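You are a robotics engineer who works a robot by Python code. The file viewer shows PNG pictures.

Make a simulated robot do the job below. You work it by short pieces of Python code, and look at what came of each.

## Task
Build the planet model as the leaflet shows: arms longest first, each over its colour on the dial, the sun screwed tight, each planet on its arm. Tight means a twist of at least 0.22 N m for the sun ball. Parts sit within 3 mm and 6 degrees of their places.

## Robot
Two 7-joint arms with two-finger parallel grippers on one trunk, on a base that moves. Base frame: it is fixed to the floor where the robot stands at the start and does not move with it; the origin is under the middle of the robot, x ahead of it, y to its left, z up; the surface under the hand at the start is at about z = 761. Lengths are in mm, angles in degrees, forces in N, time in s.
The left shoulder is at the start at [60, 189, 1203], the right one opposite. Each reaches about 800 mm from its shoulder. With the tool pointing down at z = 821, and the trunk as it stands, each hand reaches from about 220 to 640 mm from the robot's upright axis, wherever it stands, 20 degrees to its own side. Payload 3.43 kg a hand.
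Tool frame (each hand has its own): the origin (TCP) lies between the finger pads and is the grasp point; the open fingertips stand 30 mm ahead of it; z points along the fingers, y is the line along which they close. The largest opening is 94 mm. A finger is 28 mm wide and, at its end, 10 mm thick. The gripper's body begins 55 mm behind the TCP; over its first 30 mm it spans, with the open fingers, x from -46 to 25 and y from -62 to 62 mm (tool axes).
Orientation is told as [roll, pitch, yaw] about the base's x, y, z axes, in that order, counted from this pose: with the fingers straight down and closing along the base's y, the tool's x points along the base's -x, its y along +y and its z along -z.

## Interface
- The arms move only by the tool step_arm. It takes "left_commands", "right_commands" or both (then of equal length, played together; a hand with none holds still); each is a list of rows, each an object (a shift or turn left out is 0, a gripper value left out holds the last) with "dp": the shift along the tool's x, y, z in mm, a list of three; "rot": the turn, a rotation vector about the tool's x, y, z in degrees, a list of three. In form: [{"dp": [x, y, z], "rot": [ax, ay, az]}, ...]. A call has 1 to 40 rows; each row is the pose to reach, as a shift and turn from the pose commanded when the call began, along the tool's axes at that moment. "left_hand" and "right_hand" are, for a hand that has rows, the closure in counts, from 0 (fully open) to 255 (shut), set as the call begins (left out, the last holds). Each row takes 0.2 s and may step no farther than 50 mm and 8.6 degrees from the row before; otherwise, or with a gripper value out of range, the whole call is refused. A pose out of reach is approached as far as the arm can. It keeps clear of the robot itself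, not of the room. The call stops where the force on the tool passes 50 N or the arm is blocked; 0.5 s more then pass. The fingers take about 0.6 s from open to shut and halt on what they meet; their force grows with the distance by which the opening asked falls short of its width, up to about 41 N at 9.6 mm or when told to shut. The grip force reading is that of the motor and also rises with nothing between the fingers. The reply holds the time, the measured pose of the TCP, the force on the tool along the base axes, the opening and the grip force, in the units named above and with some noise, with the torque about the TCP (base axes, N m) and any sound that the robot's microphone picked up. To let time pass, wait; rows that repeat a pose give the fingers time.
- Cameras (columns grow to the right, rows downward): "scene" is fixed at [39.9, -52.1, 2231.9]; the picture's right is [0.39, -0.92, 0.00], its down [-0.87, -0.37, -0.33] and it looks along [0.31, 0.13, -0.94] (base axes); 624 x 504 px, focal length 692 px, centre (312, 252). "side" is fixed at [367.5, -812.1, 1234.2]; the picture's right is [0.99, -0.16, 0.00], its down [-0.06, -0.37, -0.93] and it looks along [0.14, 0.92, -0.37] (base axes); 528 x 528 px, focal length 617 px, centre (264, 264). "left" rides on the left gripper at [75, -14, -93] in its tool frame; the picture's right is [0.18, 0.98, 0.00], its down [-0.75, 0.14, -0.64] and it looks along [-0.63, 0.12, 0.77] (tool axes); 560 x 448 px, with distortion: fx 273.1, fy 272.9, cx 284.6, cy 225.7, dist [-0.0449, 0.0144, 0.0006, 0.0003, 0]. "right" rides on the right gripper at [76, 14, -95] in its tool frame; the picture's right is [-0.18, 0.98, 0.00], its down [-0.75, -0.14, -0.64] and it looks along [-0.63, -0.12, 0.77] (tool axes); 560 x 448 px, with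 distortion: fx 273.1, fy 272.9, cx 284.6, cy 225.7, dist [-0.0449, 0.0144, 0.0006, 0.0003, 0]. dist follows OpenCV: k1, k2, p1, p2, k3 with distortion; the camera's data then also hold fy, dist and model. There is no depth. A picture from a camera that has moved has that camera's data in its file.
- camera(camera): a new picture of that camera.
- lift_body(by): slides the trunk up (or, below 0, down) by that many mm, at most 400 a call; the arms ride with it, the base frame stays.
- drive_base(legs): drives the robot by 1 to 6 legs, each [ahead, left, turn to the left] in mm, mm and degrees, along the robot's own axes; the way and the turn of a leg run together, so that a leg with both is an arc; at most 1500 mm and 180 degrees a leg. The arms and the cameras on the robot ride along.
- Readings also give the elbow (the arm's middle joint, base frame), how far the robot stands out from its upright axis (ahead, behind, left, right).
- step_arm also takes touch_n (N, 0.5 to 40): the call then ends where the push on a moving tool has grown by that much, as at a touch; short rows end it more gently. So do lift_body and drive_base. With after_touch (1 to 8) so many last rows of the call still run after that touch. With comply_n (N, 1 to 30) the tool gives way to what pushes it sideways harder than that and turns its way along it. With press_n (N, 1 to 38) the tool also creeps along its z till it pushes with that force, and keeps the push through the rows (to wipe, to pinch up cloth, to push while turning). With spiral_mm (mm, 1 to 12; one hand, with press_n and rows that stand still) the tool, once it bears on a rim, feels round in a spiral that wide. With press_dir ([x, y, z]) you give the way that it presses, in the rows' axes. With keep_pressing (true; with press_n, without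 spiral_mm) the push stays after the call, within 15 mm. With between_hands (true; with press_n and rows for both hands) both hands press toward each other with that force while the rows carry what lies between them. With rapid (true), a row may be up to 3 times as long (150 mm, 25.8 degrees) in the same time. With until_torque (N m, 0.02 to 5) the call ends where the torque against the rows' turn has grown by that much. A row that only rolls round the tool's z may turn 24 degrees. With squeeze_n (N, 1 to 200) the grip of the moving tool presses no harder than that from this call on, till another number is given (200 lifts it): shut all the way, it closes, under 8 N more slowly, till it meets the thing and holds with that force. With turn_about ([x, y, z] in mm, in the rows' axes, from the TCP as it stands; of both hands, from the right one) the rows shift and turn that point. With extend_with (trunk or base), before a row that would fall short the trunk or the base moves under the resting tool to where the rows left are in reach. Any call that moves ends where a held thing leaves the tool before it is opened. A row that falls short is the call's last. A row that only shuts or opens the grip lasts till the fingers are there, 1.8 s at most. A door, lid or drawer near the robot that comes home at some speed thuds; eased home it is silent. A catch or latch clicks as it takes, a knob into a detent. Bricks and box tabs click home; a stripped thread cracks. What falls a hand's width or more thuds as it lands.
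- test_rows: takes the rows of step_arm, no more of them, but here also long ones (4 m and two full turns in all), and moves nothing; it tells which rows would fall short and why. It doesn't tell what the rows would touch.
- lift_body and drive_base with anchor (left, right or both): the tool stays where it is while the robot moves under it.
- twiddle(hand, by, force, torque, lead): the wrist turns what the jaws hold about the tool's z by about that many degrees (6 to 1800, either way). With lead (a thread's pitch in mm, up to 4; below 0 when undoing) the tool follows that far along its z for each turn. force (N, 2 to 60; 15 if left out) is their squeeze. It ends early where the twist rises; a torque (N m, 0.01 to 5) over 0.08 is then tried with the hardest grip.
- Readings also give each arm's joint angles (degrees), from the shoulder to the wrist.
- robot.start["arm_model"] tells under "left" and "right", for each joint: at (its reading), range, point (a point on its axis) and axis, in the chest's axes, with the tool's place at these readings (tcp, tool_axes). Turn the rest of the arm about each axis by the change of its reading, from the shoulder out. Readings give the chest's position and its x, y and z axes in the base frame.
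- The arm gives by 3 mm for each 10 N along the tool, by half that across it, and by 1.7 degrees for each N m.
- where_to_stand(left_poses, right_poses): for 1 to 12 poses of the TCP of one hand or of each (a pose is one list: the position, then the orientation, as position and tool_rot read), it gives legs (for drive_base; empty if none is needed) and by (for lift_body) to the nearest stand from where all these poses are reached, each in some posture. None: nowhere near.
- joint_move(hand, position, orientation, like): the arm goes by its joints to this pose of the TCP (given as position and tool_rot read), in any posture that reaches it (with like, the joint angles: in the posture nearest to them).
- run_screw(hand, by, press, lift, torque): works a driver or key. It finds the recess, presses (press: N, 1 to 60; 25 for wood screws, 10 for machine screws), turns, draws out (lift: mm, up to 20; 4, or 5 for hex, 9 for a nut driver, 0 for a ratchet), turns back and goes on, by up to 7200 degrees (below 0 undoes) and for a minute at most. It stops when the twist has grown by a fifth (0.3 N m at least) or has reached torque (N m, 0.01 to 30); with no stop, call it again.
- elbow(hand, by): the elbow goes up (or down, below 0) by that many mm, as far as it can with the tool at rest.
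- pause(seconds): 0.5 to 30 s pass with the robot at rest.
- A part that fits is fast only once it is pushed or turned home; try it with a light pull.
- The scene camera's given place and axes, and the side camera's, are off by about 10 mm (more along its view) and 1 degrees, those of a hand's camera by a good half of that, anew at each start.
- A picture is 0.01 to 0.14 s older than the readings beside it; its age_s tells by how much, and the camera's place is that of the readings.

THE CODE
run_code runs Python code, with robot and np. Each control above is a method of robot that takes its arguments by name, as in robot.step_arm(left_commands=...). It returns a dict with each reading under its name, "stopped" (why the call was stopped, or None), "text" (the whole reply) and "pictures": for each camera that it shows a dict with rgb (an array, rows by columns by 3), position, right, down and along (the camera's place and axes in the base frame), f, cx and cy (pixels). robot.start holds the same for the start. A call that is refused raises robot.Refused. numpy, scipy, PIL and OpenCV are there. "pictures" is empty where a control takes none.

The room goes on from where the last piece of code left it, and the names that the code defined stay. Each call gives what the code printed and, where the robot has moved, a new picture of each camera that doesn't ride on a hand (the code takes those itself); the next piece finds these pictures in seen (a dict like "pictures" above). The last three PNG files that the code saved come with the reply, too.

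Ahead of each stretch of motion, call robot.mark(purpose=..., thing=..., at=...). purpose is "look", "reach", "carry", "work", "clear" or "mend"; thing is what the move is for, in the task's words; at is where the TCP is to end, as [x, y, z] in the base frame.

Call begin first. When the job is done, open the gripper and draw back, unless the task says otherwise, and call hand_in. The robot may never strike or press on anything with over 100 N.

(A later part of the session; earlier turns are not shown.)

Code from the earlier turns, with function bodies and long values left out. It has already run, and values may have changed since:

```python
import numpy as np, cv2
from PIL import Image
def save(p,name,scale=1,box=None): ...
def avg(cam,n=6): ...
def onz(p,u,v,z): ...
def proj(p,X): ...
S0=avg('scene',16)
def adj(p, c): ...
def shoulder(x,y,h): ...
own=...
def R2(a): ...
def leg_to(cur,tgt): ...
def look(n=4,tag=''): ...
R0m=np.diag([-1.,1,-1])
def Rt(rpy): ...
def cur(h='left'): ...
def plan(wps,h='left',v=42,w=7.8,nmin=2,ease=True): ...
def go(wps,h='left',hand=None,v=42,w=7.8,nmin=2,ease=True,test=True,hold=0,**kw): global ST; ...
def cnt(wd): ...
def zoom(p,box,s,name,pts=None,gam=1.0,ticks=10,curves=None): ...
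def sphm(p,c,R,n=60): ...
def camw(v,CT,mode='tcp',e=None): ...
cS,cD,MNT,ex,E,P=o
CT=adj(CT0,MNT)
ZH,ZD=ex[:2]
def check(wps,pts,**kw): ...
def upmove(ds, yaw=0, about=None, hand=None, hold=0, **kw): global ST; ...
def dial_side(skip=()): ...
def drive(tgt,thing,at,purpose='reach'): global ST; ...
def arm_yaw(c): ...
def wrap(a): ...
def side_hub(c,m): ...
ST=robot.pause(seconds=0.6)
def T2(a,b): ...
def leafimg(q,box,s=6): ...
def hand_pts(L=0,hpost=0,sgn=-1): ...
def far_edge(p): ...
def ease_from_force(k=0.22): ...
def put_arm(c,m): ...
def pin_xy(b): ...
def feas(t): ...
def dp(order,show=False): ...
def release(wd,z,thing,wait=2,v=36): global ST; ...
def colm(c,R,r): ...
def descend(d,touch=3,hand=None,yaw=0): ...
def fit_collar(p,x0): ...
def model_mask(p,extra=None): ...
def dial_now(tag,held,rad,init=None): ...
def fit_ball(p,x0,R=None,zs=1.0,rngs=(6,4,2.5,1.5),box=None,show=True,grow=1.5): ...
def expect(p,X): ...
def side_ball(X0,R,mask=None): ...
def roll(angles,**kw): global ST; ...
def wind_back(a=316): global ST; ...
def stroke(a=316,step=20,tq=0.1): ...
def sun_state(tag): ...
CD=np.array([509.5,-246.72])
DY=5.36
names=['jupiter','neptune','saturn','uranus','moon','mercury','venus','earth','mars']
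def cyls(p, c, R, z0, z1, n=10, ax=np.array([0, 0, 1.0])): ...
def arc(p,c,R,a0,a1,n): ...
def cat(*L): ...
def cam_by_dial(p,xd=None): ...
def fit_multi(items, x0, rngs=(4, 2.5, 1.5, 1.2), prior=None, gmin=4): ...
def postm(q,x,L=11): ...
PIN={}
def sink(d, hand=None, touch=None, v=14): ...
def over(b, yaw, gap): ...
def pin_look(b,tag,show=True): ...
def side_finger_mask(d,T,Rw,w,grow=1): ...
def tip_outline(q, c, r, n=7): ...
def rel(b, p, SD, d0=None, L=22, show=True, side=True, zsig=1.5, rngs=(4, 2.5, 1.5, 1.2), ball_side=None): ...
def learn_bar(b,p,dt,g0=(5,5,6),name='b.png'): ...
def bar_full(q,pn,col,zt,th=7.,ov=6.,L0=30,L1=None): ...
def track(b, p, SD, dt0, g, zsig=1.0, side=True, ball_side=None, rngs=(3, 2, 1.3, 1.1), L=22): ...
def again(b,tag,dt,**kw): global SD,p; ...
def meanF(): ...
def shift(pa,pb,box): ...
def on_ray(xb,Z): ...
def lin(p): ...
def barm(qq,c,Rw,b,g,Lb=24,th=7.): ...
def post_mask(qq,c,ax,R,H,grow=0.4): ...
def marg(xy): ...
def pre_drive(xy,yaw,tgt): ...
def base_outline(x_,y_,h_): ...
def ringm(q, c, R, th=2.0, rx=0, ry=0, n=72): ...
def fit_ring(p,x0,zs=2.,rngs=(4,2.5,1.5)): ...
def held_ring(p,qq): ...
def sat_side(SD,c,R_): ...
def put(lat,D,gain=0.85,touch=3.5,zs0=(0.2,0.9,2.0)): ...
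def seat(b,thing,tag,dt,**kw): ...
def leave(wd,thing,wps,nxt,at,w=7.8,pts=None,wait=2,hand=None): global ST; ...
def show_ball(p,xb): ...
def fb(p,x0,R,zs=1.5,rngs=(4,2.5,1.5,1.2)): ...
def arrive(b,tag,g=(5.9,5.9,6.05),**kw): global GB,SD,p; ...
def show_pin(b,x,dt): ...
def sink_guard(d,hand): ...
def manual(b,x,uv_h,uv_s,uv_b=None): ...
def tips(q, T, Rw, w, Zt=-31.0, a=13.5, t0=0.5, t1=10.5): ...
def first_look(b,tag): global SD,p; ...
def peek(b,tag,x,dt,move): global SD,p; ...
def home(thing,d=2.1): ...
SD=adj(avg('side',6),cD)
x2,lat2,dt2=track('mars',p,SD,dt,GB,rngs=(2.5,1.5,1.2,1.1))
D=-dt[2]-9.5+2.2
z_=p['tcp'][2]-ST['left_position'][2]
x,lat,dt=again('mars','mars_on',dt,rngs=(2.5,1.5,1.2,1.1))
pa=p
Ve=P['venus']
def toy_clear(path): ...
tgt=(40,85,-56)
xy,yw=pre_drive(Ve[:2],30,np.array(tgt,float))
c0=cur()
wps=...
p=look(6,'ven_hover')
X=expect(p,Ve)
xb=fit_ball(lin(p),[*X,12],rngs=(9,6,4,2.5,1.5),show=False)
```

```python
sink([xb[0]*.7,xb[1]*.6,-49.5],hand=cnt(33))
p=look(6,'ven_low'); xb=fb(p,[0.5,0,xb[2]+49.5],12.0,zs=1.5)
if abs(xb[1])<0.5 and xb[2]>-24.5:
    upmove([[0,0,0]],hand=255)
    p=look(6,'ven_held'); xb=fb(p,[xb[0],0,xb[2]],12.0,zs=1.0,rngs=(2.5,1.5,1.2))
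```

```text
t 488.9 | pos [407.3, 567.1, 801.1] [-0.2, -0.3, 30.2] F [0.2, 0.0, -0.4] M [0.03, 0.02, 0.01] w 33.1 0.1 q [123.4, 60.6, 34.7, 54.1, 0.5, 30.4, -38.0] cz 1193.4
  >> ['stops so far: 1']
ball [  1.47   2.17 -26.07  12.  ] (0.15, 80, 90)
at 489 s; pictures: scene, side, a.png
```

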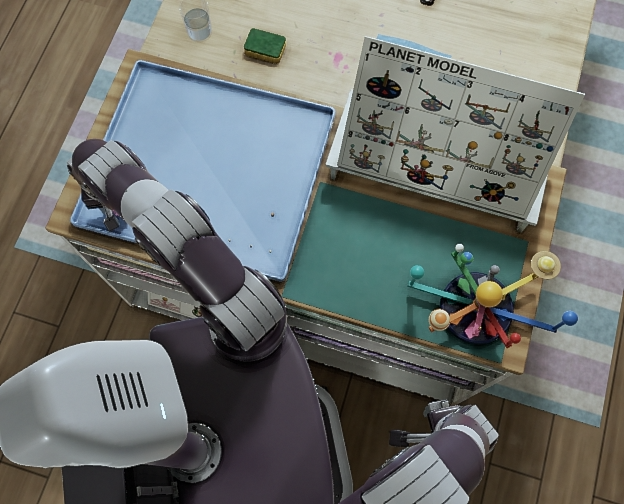

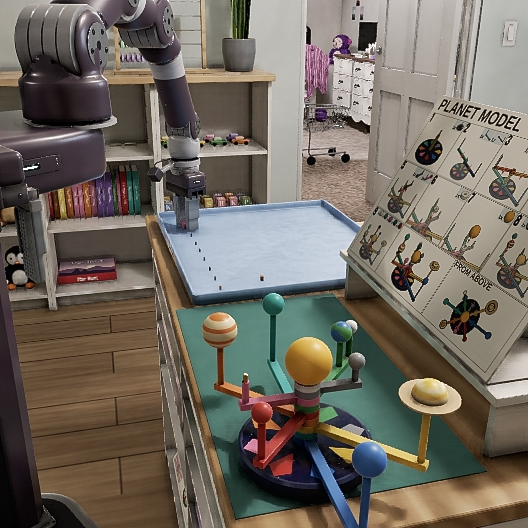

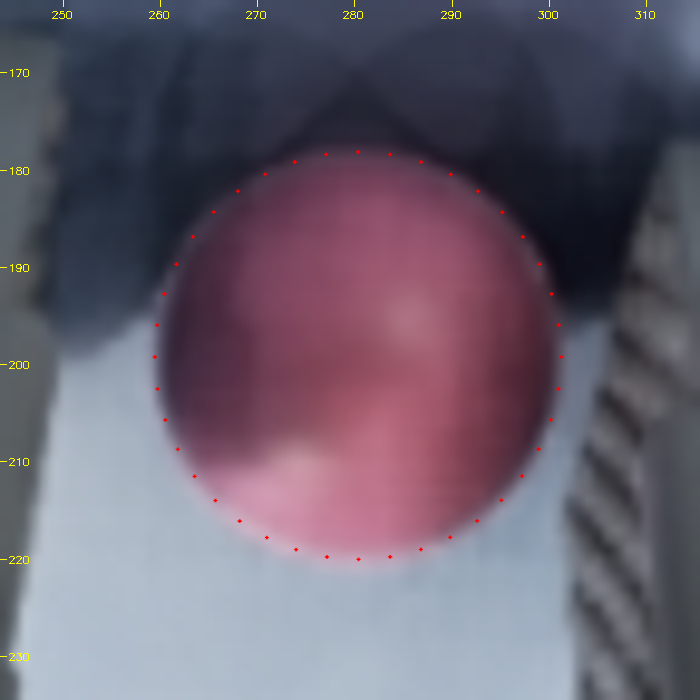

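```python
upmove([[0.4,1.5,-1.6],[0.4,1.5,-3.2]],hand=cnt(30),touch_n=2.5)
p=look(6,'ven_low2'); xb=fb(p,[1,0.3,xb[2]+3.2],12.0,zs=1.5,rngs=(3,2,1.5,1.2))
if abs(xb[1]-0.1)<0.55 and xb[2]>-24.5:
    upmove([[0,0,0]],hand=255)
    p=look(6,'ven_held'); xb=fb(p,[xb[0],0,xb[2]],12.0,zs=1.0,rngs=(2.5,1.5,1.2))
```

```text
t 489.7 | pos [407.7, 569.8, 796.0] [-0.2, -0.1, 30.1] F [-0.2, -0.2, -0.3] M [-0.02, -0.02, 0.01] w 30.2 0.0 q [123.6, 61.8, 34.1, 53.2, 0.5, 30.9, -38.1] cz 1193.4
  >> ['stops so far: 1']
ball [  0.69  -0.41 -22.13  12.  ] (0.14, 76, 90)
t 490.3 | pos [407.6, 569.3, 795.9] [-0.2, -0.1, 30.1] F [-1.3, 0.9, 0.0] M [-0.01, -0.01, 0.0] w 22.3 40.8 q [123.6, 61.7, 34.2, 53.2, 0.5, 30.9, -38.1] cz 1193.4
  >> ['stops so far: 1']
ball [  1.22   0.15 -22.07  12.  ] (0.22, 46, 90)
at 490 s; pictures: scene, side, a.png
```

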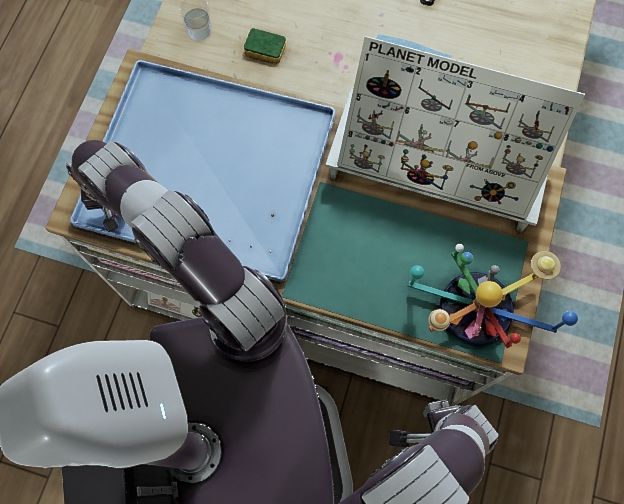

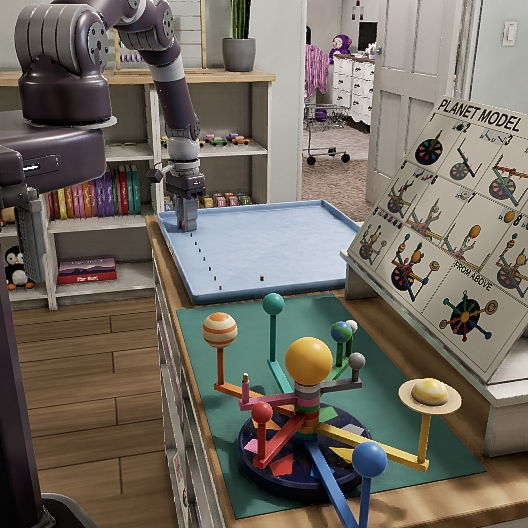

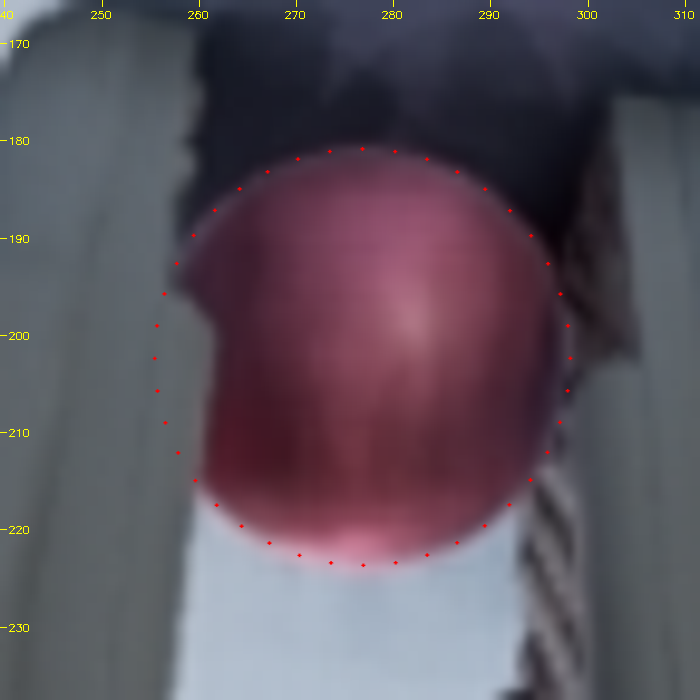

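```python
RBALL=RHIDE=12.0; HB=on_ray(xb,-21.8); print(HB)
PIN['venus'][2:4]=[870.8,880.8]
e_=over('venus',-118,16)
robot.mark(purpose='carry',thing='Venus',at=[e_[0],e_[1],float(e_[2]-27)])
upmove([[0,0,z] for z in(3,7,12,16)],touch_n=7); assert ST['stopped'] is None
wps=[[425,535,850,0,0,25],[505,230,925,0,0,-30],[480,-60,962,0,0,-88],[447,-215,962,0,0,-113],[e_[0],e_[1],947,0,0,-118],e_]
assert check(wps,hand_pts())>25
# clearance of the fingers and the ball from the sun and the planets along the way
OB=[(np.r_[CD,887.2],26),(np.r_[PIN['jupiter'][:2],892],21),(np.r_[PIN['uranus'][:2],884.3],14.5),(np.r_[PIN['mars'][:2],880.7],10.5),(np.r_[PIN['earth'][:2],883.4],13),(np.r_[PIN['saturn'][:2],889.5],30),(np.r_[PIN['neptune'][:2],885.2],15)]
def model_clear(wps,w):
    Fp=np.array([[X_,s*(w/2+t),Z_] for X_ in(-14.5,-7,0,7,14.5) for s in(-1,1) for t,Z_ in((0,-31),(10.5,-31),(10.5,-20),(16,-9),(17,5),(17,25))]+[[0,0,-34]])
    return min(np.linalg.norm(q_[:3]+2.8*np.array([0,0,1])+Fp@(Rt(q_[3:])@R0m).T-c,axis=1).min()-r for q_ in plan(wps,v=8,w=2) for c,r in OB)
print('model clearance',model_clear(wps,23).round(1),'seated and opened',model_clear([e_,[*e_[:2],e_[2]-28,0,0,-118]][1:] if False else wps+[[*e_[:2],e_[2]-28,0,0,-118]],34).round(1))
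assert model_clear(wps,23)>10
go(wps)
x,dt=first_look('venus','ven_over')
```

```text
[  1.04   0.12 -21.8 ]
t 491.8 | pos [406.4, 567.5, 811.7] [-0.2, -0.1, 30.1] F [-0.6, 0.1, 0.4] M [-0.01, 0.0, -0.02] w 22.3 41.4 q [123.6, 58.7, 34.6, 55.2, 0.5, 31.5, -38.1] cz 1193.4
  >> ['stops so far: 1']
rows 24 leaflet clearance 115 at [504.91 237.75 923.72   0.     0.   -28.53] radius 270.0 459.0
model clearance 19.0 seated and opened 8.6
t 497.5 | pos [440.5, -249.0, 924.5] [0.1, 0.3, -117.8] F [-0.4, 1.0, -1.1] M [0.0, 0.01, 0.02] w 22.3 41.2 q [-6.1, 37.2, 35.5, 72.7, -0.4, 34.6, -55.7] cz 1192.3
  >> ['stops so far: 1']
ball [  0.99   0.12 -21.8   11.93] (0.1, 48, 90)
held before [  1.04   0.12 -21.8 ]
by reading [  1.5  -0.  -34.7] predicted: hand [277.4 174.2] side shoulder [246.  380.8] side ball [246.4 352.2]
at 498 s; pictures: scene, side, b.png, c.png, a.png
```

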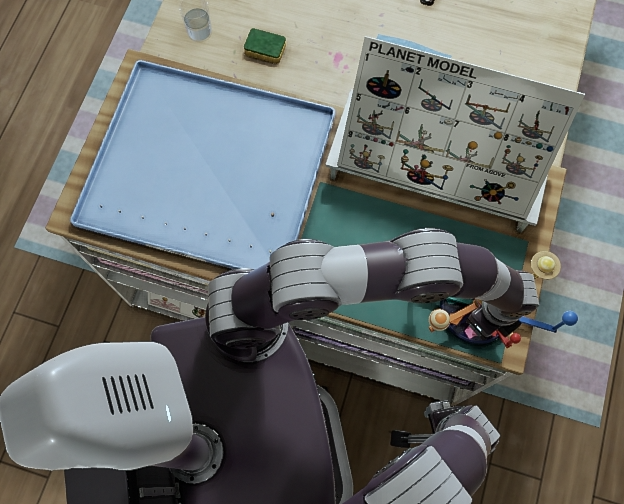

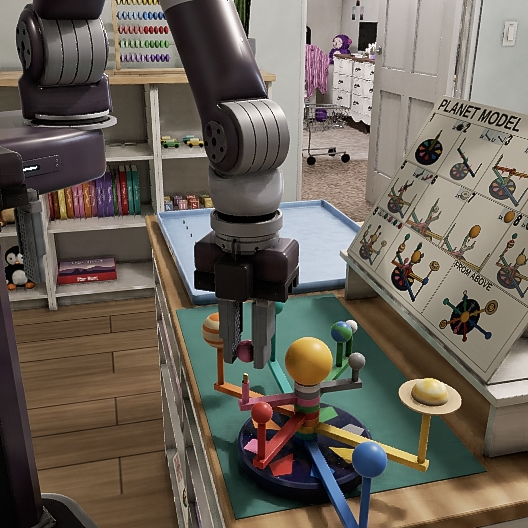

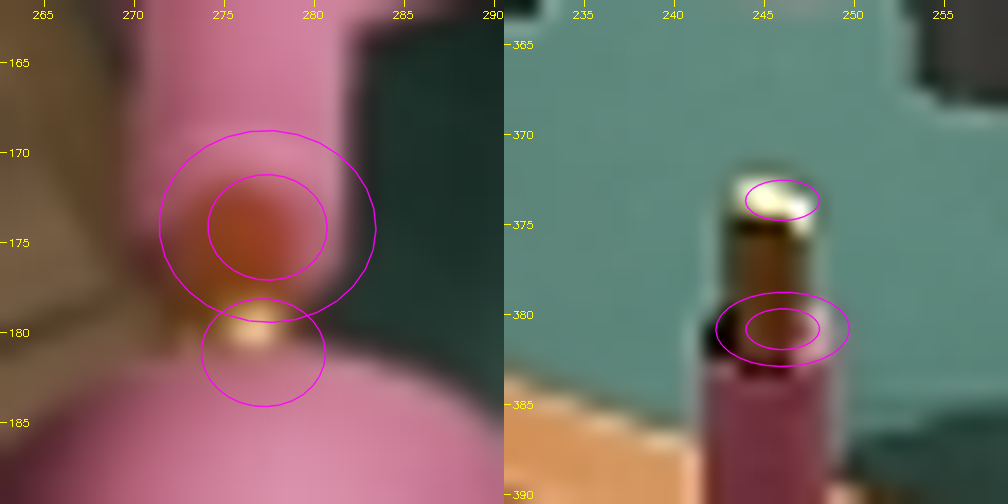

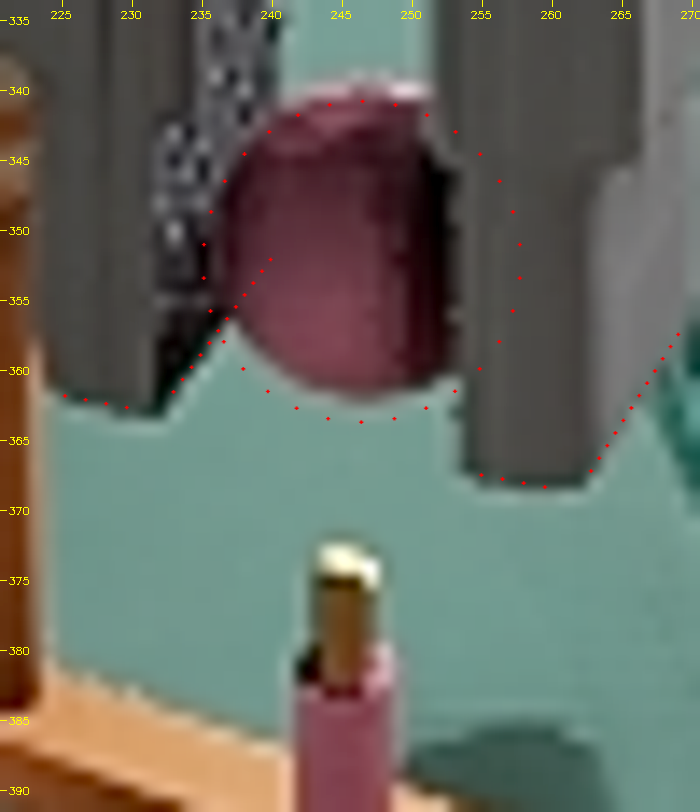

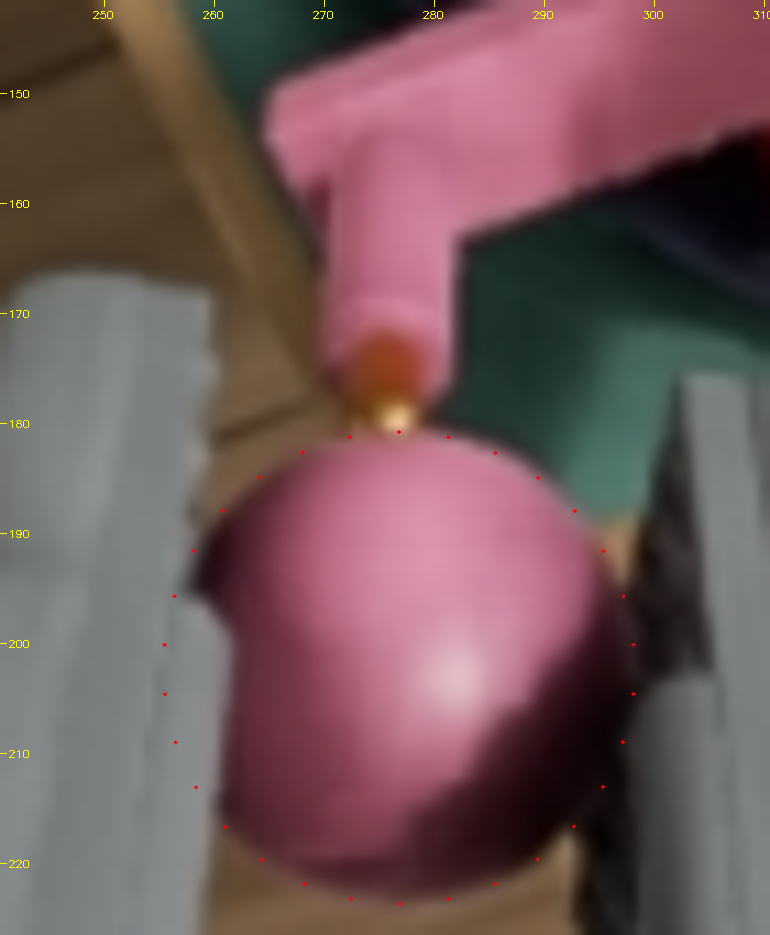

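```python
HB=on_ray(HB,-20.5); print(HB)
x,lat,dt=manual('venus',x,[275.8,174.3],[245.2,381.0],[246.5,350.8])
PIN['venus'][:3]=x[:3]; PIN['venus'][3]=x[2]+10
GB=learn_bar('venus',p,dt,g0=(6,6,6),name=None)
gap=-dt[2]-10-RBALL; print(gap); assert 11<gap<17 and np.hypot(*lat[:2])<4
mv=[lat[0]*.75,lat[1]*.75,-(gap-3.2)]; sink(mv,v=8)
x,dt=peek('venus','ven_near',x,dt,mv)
x2,lat2,dt2=track('venus',p,SD,dt,GB,rngs=(2.5,1.5,1.2,1.1))
```

```text
[  0.14  -0.   -20.5 ]
pin [ 439.33 -251.87  870.62] offset base [ -1.93  -1.87 -36.1 ] tool [ 2.55 -0.83] res [ 0.01 -0.   -0.02 -0.    0.06  0.   -0.  ]
bar [6.17 6.02 6.84] (0.08, 29, 31)
14.080627431348205
t 498.4 | pos [441.1, -250.1, 913.4] [0.1, 0.4, -117.8] F [-0.2, -0.4, -0.4] M [0.03, -0.01, 0.0] w 22.3 40.8 q [-6.1, 38.8, 35.6, 71.8, -0.4, 33.9, -55.6] cz 1192.3
  >> ['stops so far: 1']
offset if as meant [  0.83  -0.27 -25.2 ] predicted: hand [276.9 180.4] side shoulder [245.2 381. ] side ball [245.5 360.5]
pin [ 439.24 -251.95  870.44] Rside 11.40 (0.15, 96, 104) | offset base [ -1.77  -0.79 -25.62] tool [ 1.53 -1.2 ] gap to tip 3.6
at 498 s; pictures: scene, side, b.png, c.png, a.png
```

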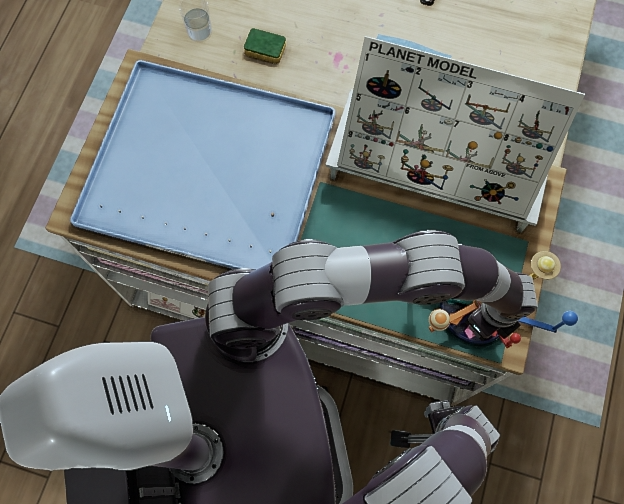

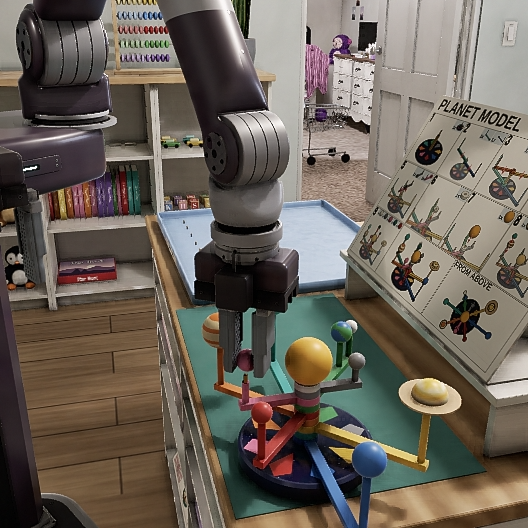

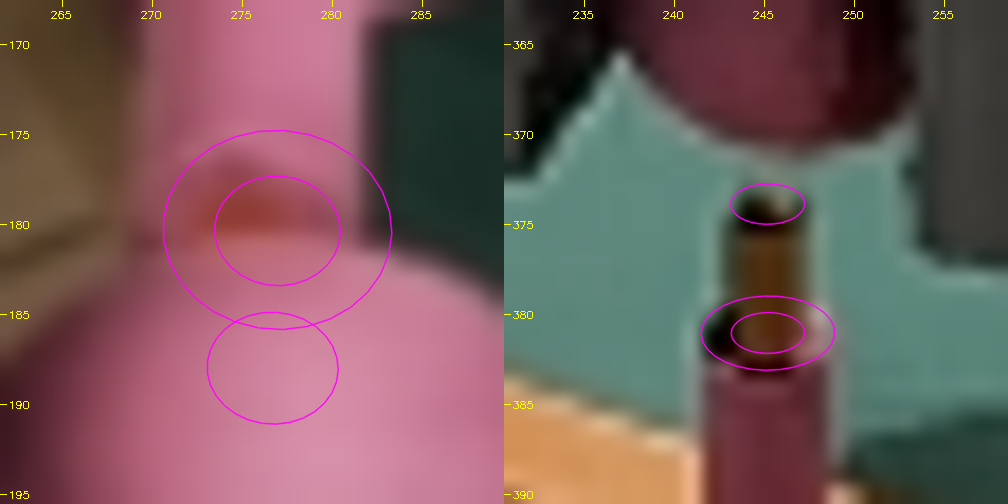

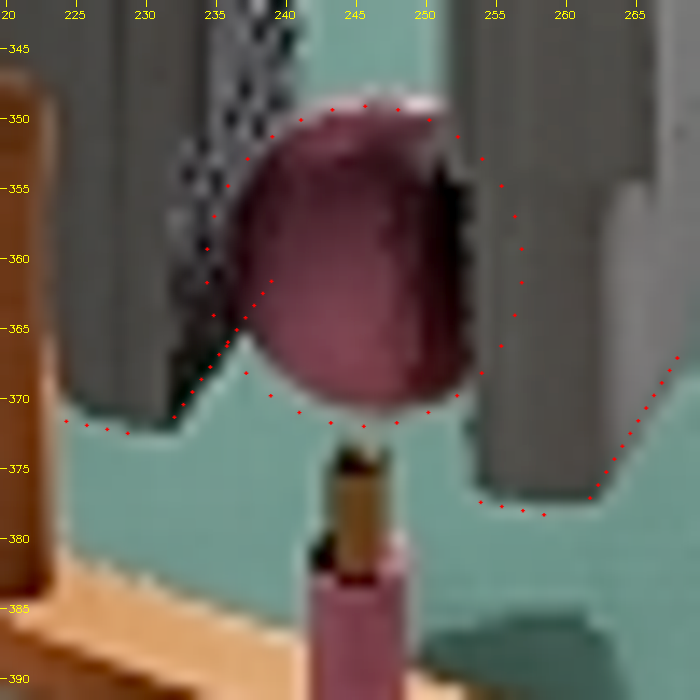

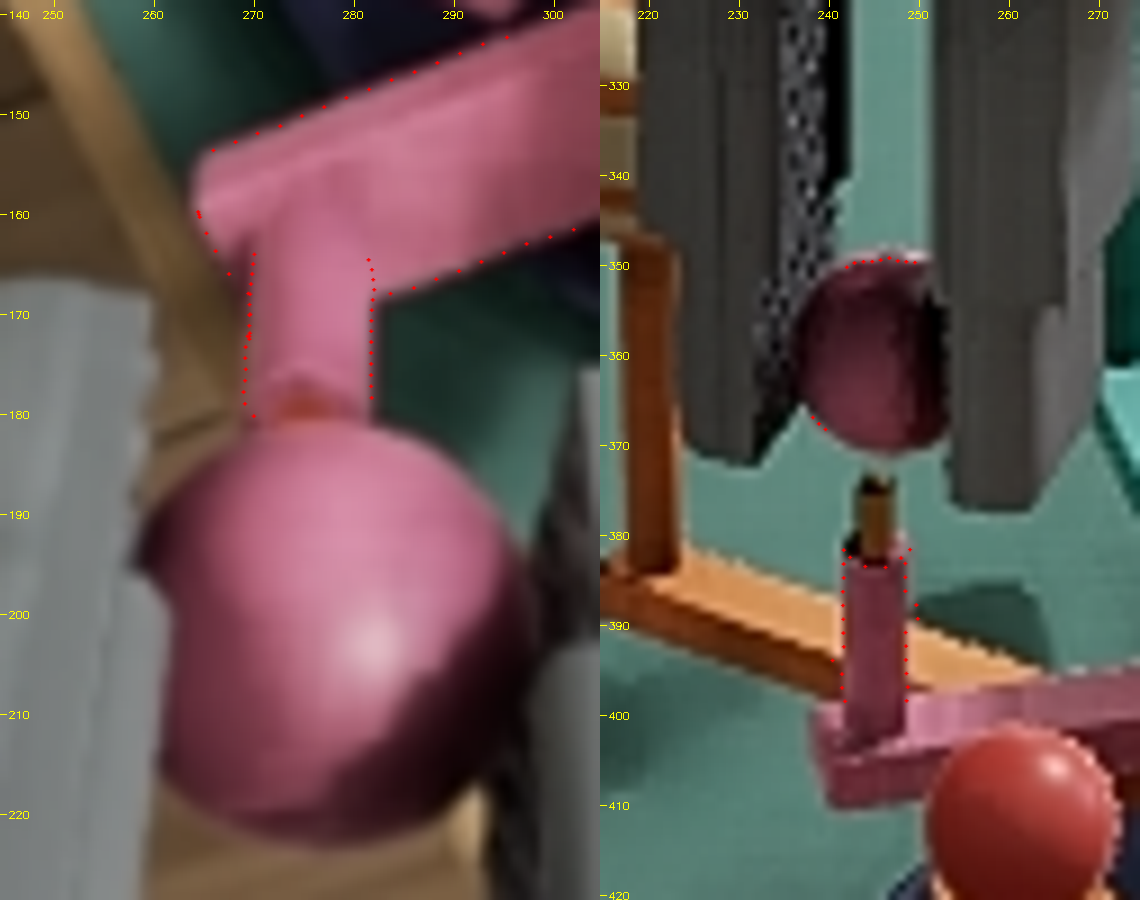

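```python
x,lat,dt=x2,lat2,dt2
D=-dt[2]-11.2+2.2; put(lat,D,gain=0.8,touch=4.5,zs0=(0.3,1.2,2.6)); z_=p['tcp'][2]-ST['left_position'][2]; print('went down',z_,'of',D)
x,lat,dt=again('venus','ven_on',dt,rngs=(2.5,1.5,1.2,1.1))
```

```text
t 501.5 | pos [439.0, -250.0, 900.1] [0.1, 0.3, -117.8] F [-0.2, 0.1, -0.6] M [0.02, 0.0, 0.01] w 22.3 40.7 q [-6.4, 40.8, 36.1, 70.8, -0.4, 32.4, -55.3] cz 1192.3
  >> ['stops so far: 1', "stopped in row 12 (left hand): the force on the tool changed by as much as was asked; the commanded pose now lies on the row's line, as far along as the tool got"]
went down 13.299999999999955 of 16.606021800613178
pin [ 439.16 -251.88  870.56] Rside 12.06 (0.17, 72, 77) | offset base [  0.28  -0.57 -11.4 ] tool [0.38 0.52] gap to tip -10.6
at 502 s; pictures: scene, side, a.png
```

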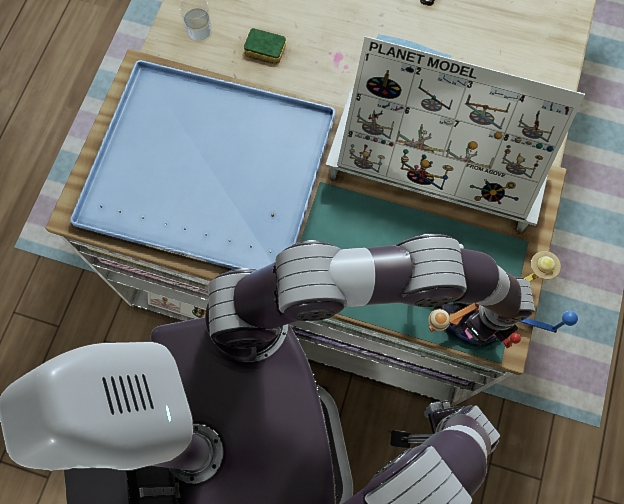

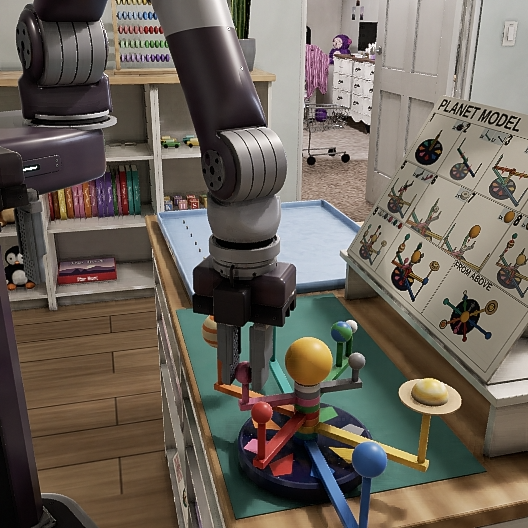

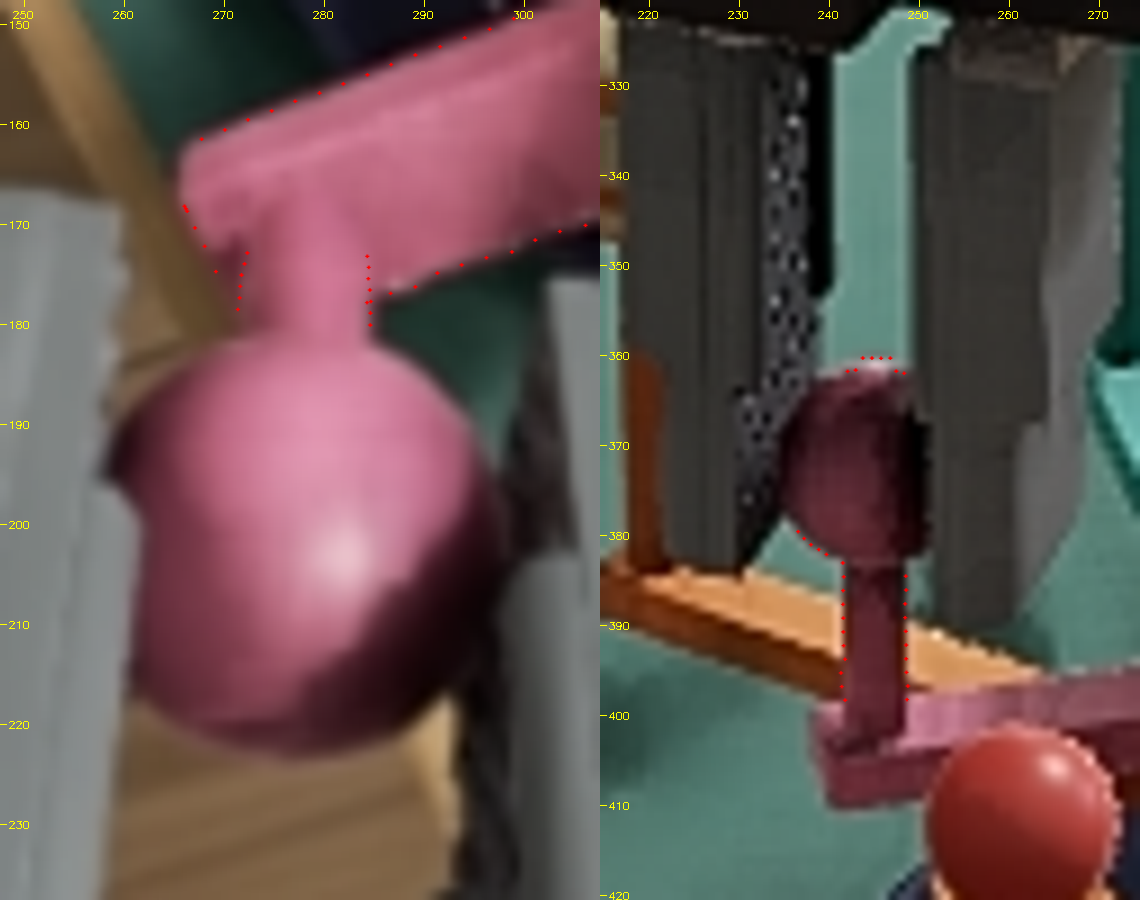

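```python
pa=p; home('Venus',2.0); p=look(6,'ven_seat'); sft=shift(pa,p,(260,150,310,178)); print(sft)
assert ST['left_force'][2]>3 and abs(sft[0][1])<0.9
c0=cur(); release(34,962,'Venus')
assert ST['stopped'] is None and ST['left_position'][2]>952
robot.mark(purpose='clear',thing='planet model',at=[465.,-70.,1040.])
wps=[[447,-205,1000,0,0,-108],[465,-70,1040,0,0,-85]]; assert check(wps,hand_pts())>40
go(wps,hand=0)
p=look(8,'final'); save(p,'a.png',2)
SD=adj(avg('side',8),cD); zoom(SD,(185,280,480,528),3.8,'b.png',ticks=0)
sc=avg('scene',6); zoom(sc,(395,140,595,360),5,'c.png',ticks=0)
```

```text
t 502.4 | pos [438.6, -250.2, 900.0] [0.1, 0.3, -117.8] F [-0.6, 0.2, 5.0] M [-0.06, 0.05, 0.01] w 22.3 40.7 q [-6.4, 40.9, 36.0, 70.7, -0.4, 32.4, -55.4] cz 1193.1
  >> ['stops so far: 1']
['left_mean force: [-0.7, 0.2, 4.93]'] went down 0.1
(array([ 0.14, -0.17]), 0.9948)
t 504.0 | pos [440.5, -248.9, 959.7] [0.1, 0.3, -117.8] F [0.0, -0.5, 0.8] M [0.02, -0.02, -0.01] w 34.1 0.1 q [-6.2, 32.8, 34.2, 75.0, -0.3, 38.0, -55.7] cz 1193.0
  >> ['stops so far: 1']
rows 7 leaflet clearance 230 at [ 441.82 -240.27  969.71    0.07    0.21 -115.71] radius 313.0 433.0
t 505.7 | pos [465.0, -70.1, 1038.9] [-0.4, -0.5, -84.9] F [-0.5, -0.5, 0.7] M [-0.02, 0.0, -0.03] w 93.6 0.0 q [14.0, 0.8, 40.0, 105.2, 1.3, 34.0, -44.2] cz 1192.7
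  >> ['stops so far: 1']
at 506 s; pictures: scene, side, a.png, b.png, c.png
```

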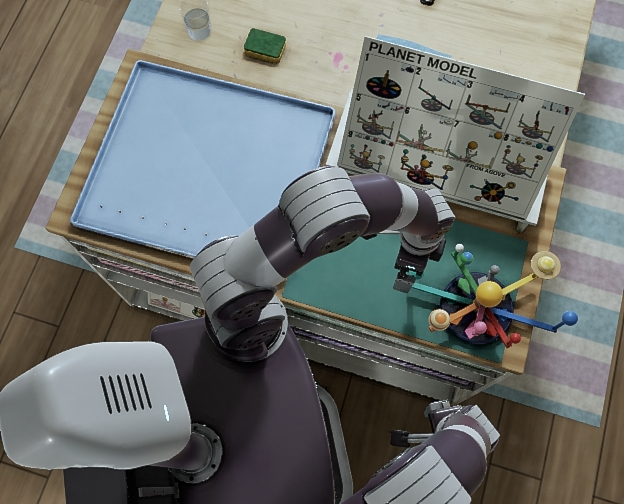

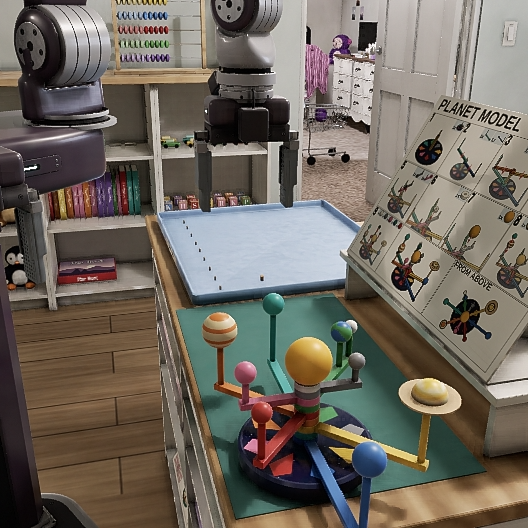

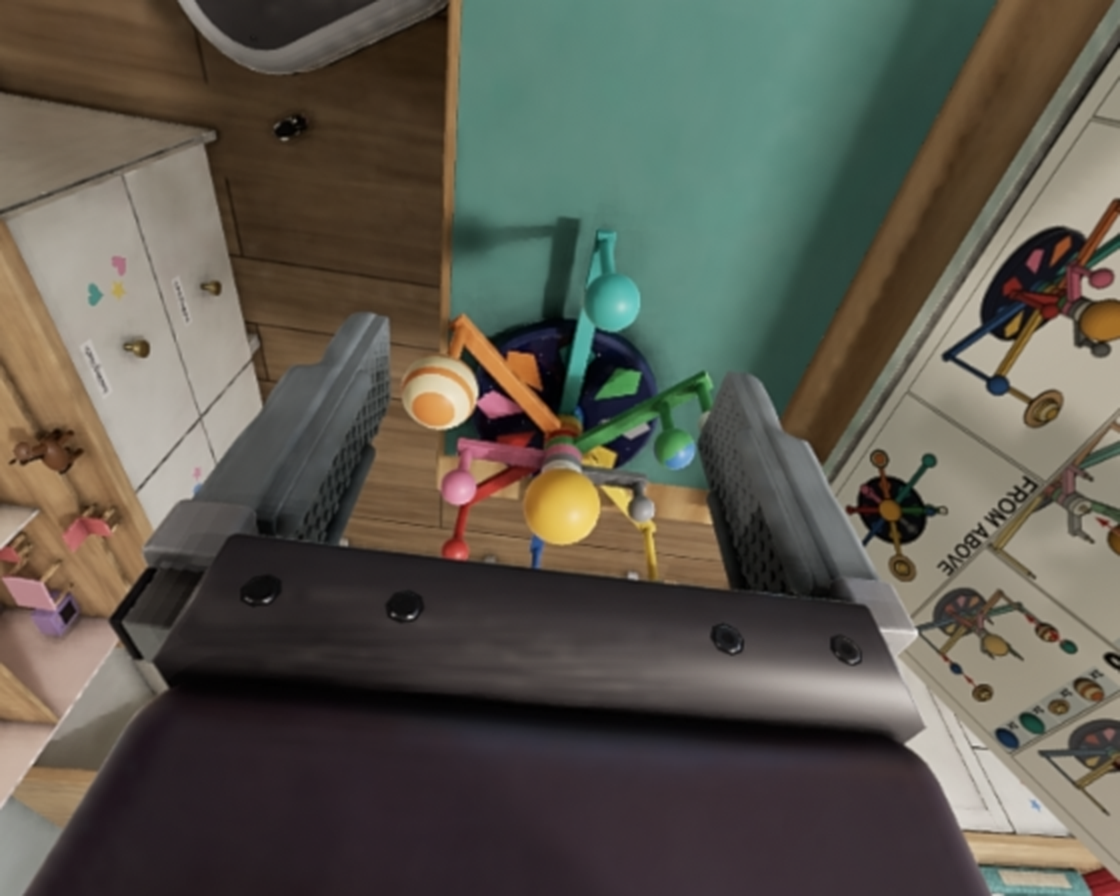

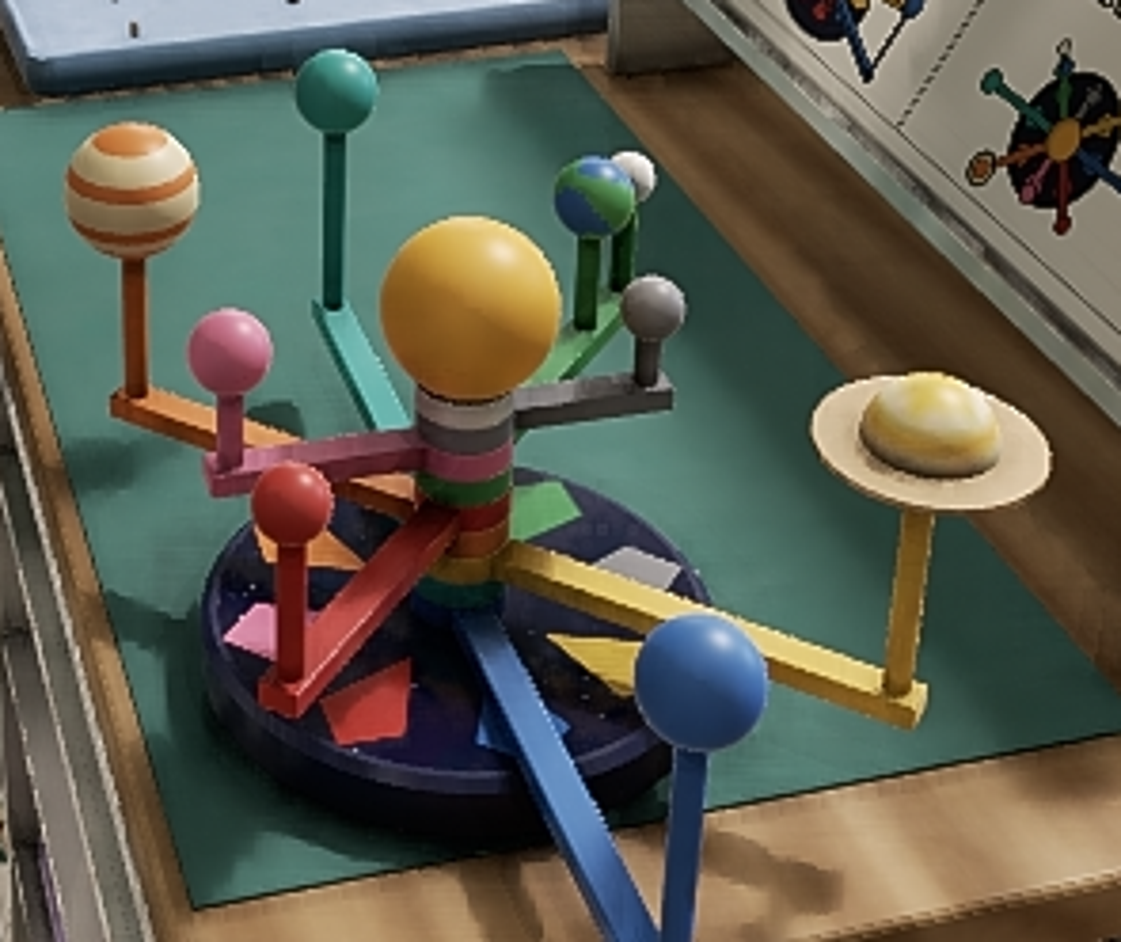

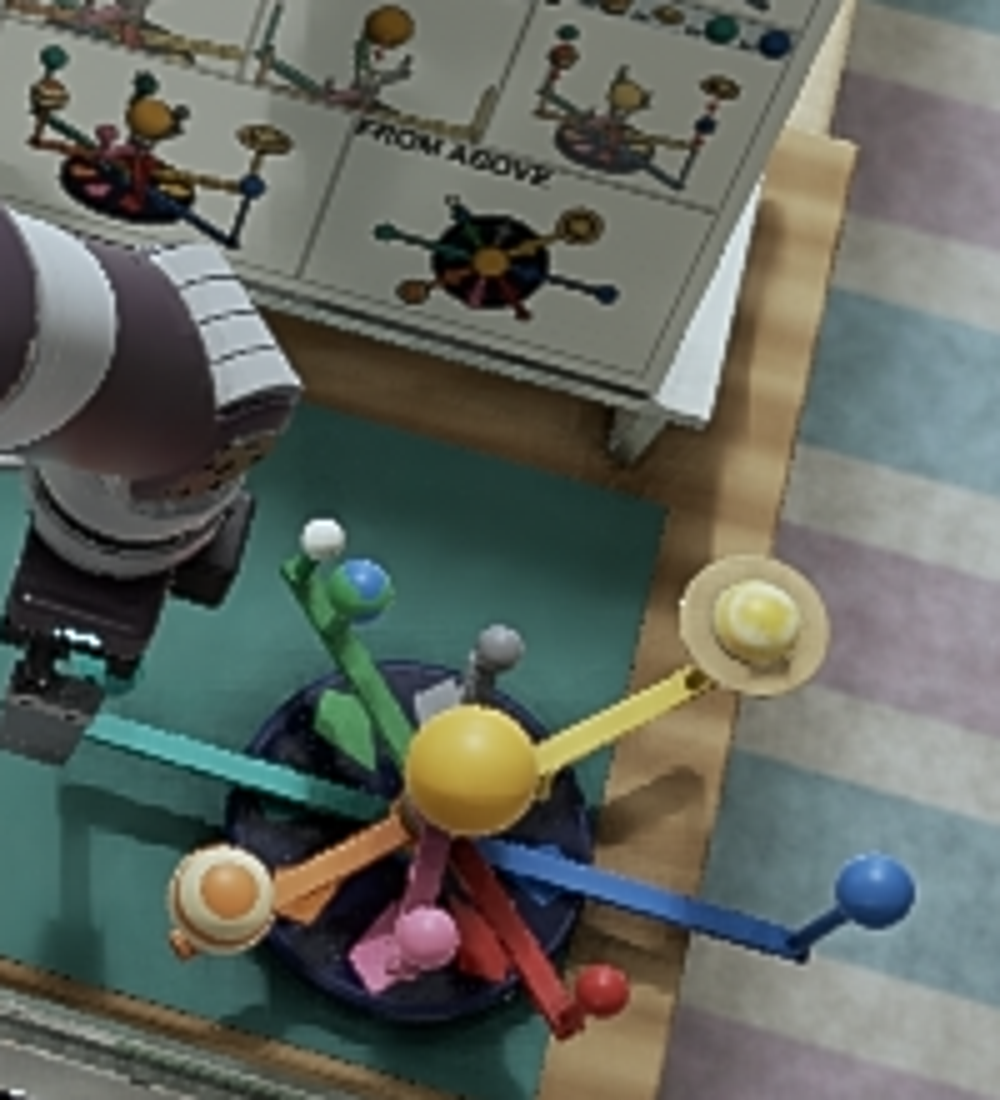

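```python
d,xx=dial_side(); S=adj(sc,cS)
RR=dict(jupiter=21,neptune=15,uranus=14.5,mercury=9.5,venus=12,earth=13,mars=10.5,moon=8.5,saturn=18)
for b in names:
    c0_=np.r_[PIN[b][:2],870.8+np.sqrt(RR[b]**2-16)]
    v=PIN[b][:2]-xx[:2]; da=(np.degrees(np.arctan2(v[1],v[0]))-(arm_yaw(own[b])-DY+xx[2])+180)%360-180
    if b in('saturn','moon'): print(b.ljust(8),'arm angle off %.1f deg'%da); continue
    y,es,inf=fit_multi([(SD,lambda y:sphm(SD,np.r_[y[0],c0_[1],y[1]],y[2],70),None)],[c0_[0],c0_[2],RR[b]],rngs=(2.5,1.5,1.2),prior=lambda y:[(y[2]-RR[b])/.2])
    print(b.ljust(8),'arm angle off %.1f deg'%da,'ball off its seat: x %.1f z %.1f mm'%(y[0]-c0_[0],y[1]-c0_[2]),inf)
y,es,inf=fit_multi([(SD,lambda y:sphm(SD,np.r_[y[0],CD[1],y[1]],y[2],90),None)],[CD[0],887.2,26],rngs=(2,1.5,1.2)); print('sun',y.round(2),'over dial',round(y[1]-ZD,2))
q=camw(p,CT); print('floor toy',onz(q,145,63.5,15).round())
print('peg',proj(SD,np.array([535.5,248.5,772])).round())
a=np.hstack([S0['rgb'][:290],sc['rgb'][:290]]); Image.fromarray(a).save('a.png')
```

```text
dial by side cam [ 509.51 -246.79    5.4 ] (0.18, 144, 224)
jupiter  arm angle off 0.3 deg ball off its seat: x -0.3 z 1.0 mm (0.2, 56, 70)
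neptune  arm angle off 0.1 deg ball off its seat: x 0.5 z 0.1 mm (0.21, 56, 70)
saturn   arm angle off -0.4 deg
uranus   arm angle off -0.1 deg ball off its seat: x 0.3 z 0.5 mm (0.12, 59, 70)
moon     arm angle off -0.1 deg
mercury  arm angle off 0.2 deg ball off its seat: x 0.4 z -0.6 mm (0.19, 62, 70)
venus    arm angle off -1.3 deg ball off its seat: x 0.0 z -0.5 mm (0.19, 63, 70)
earth    arm angle off -0.1 deg ball off its seat: x 0.8 z 0.1 mm (0.18, 63, 70)
mars     arm angle off 0.1 deg ball off its seat: x 0.2 z 0.6 mm (0.18, 54, 70)
sun [509.51 887.21  25.9 ] over dial 103.49
floor toy [  -5. -294.   15.]
peg [262. 277.]
at 506 s; pictures: a.png
```

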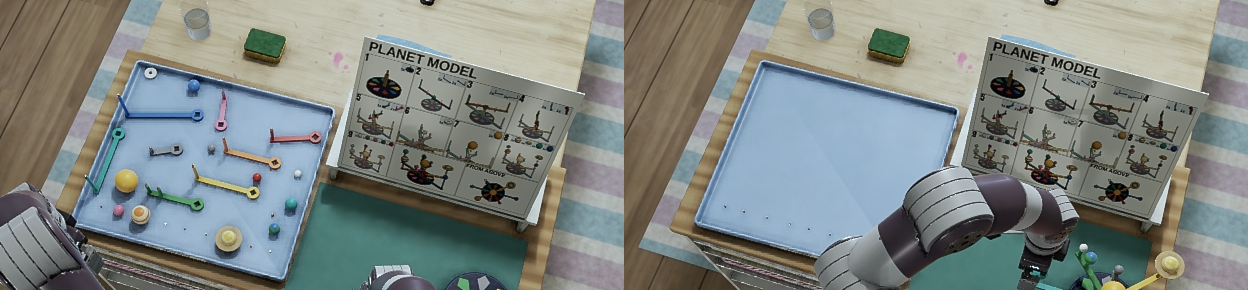

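Request:
hand_in()

```text
Handed in.
```

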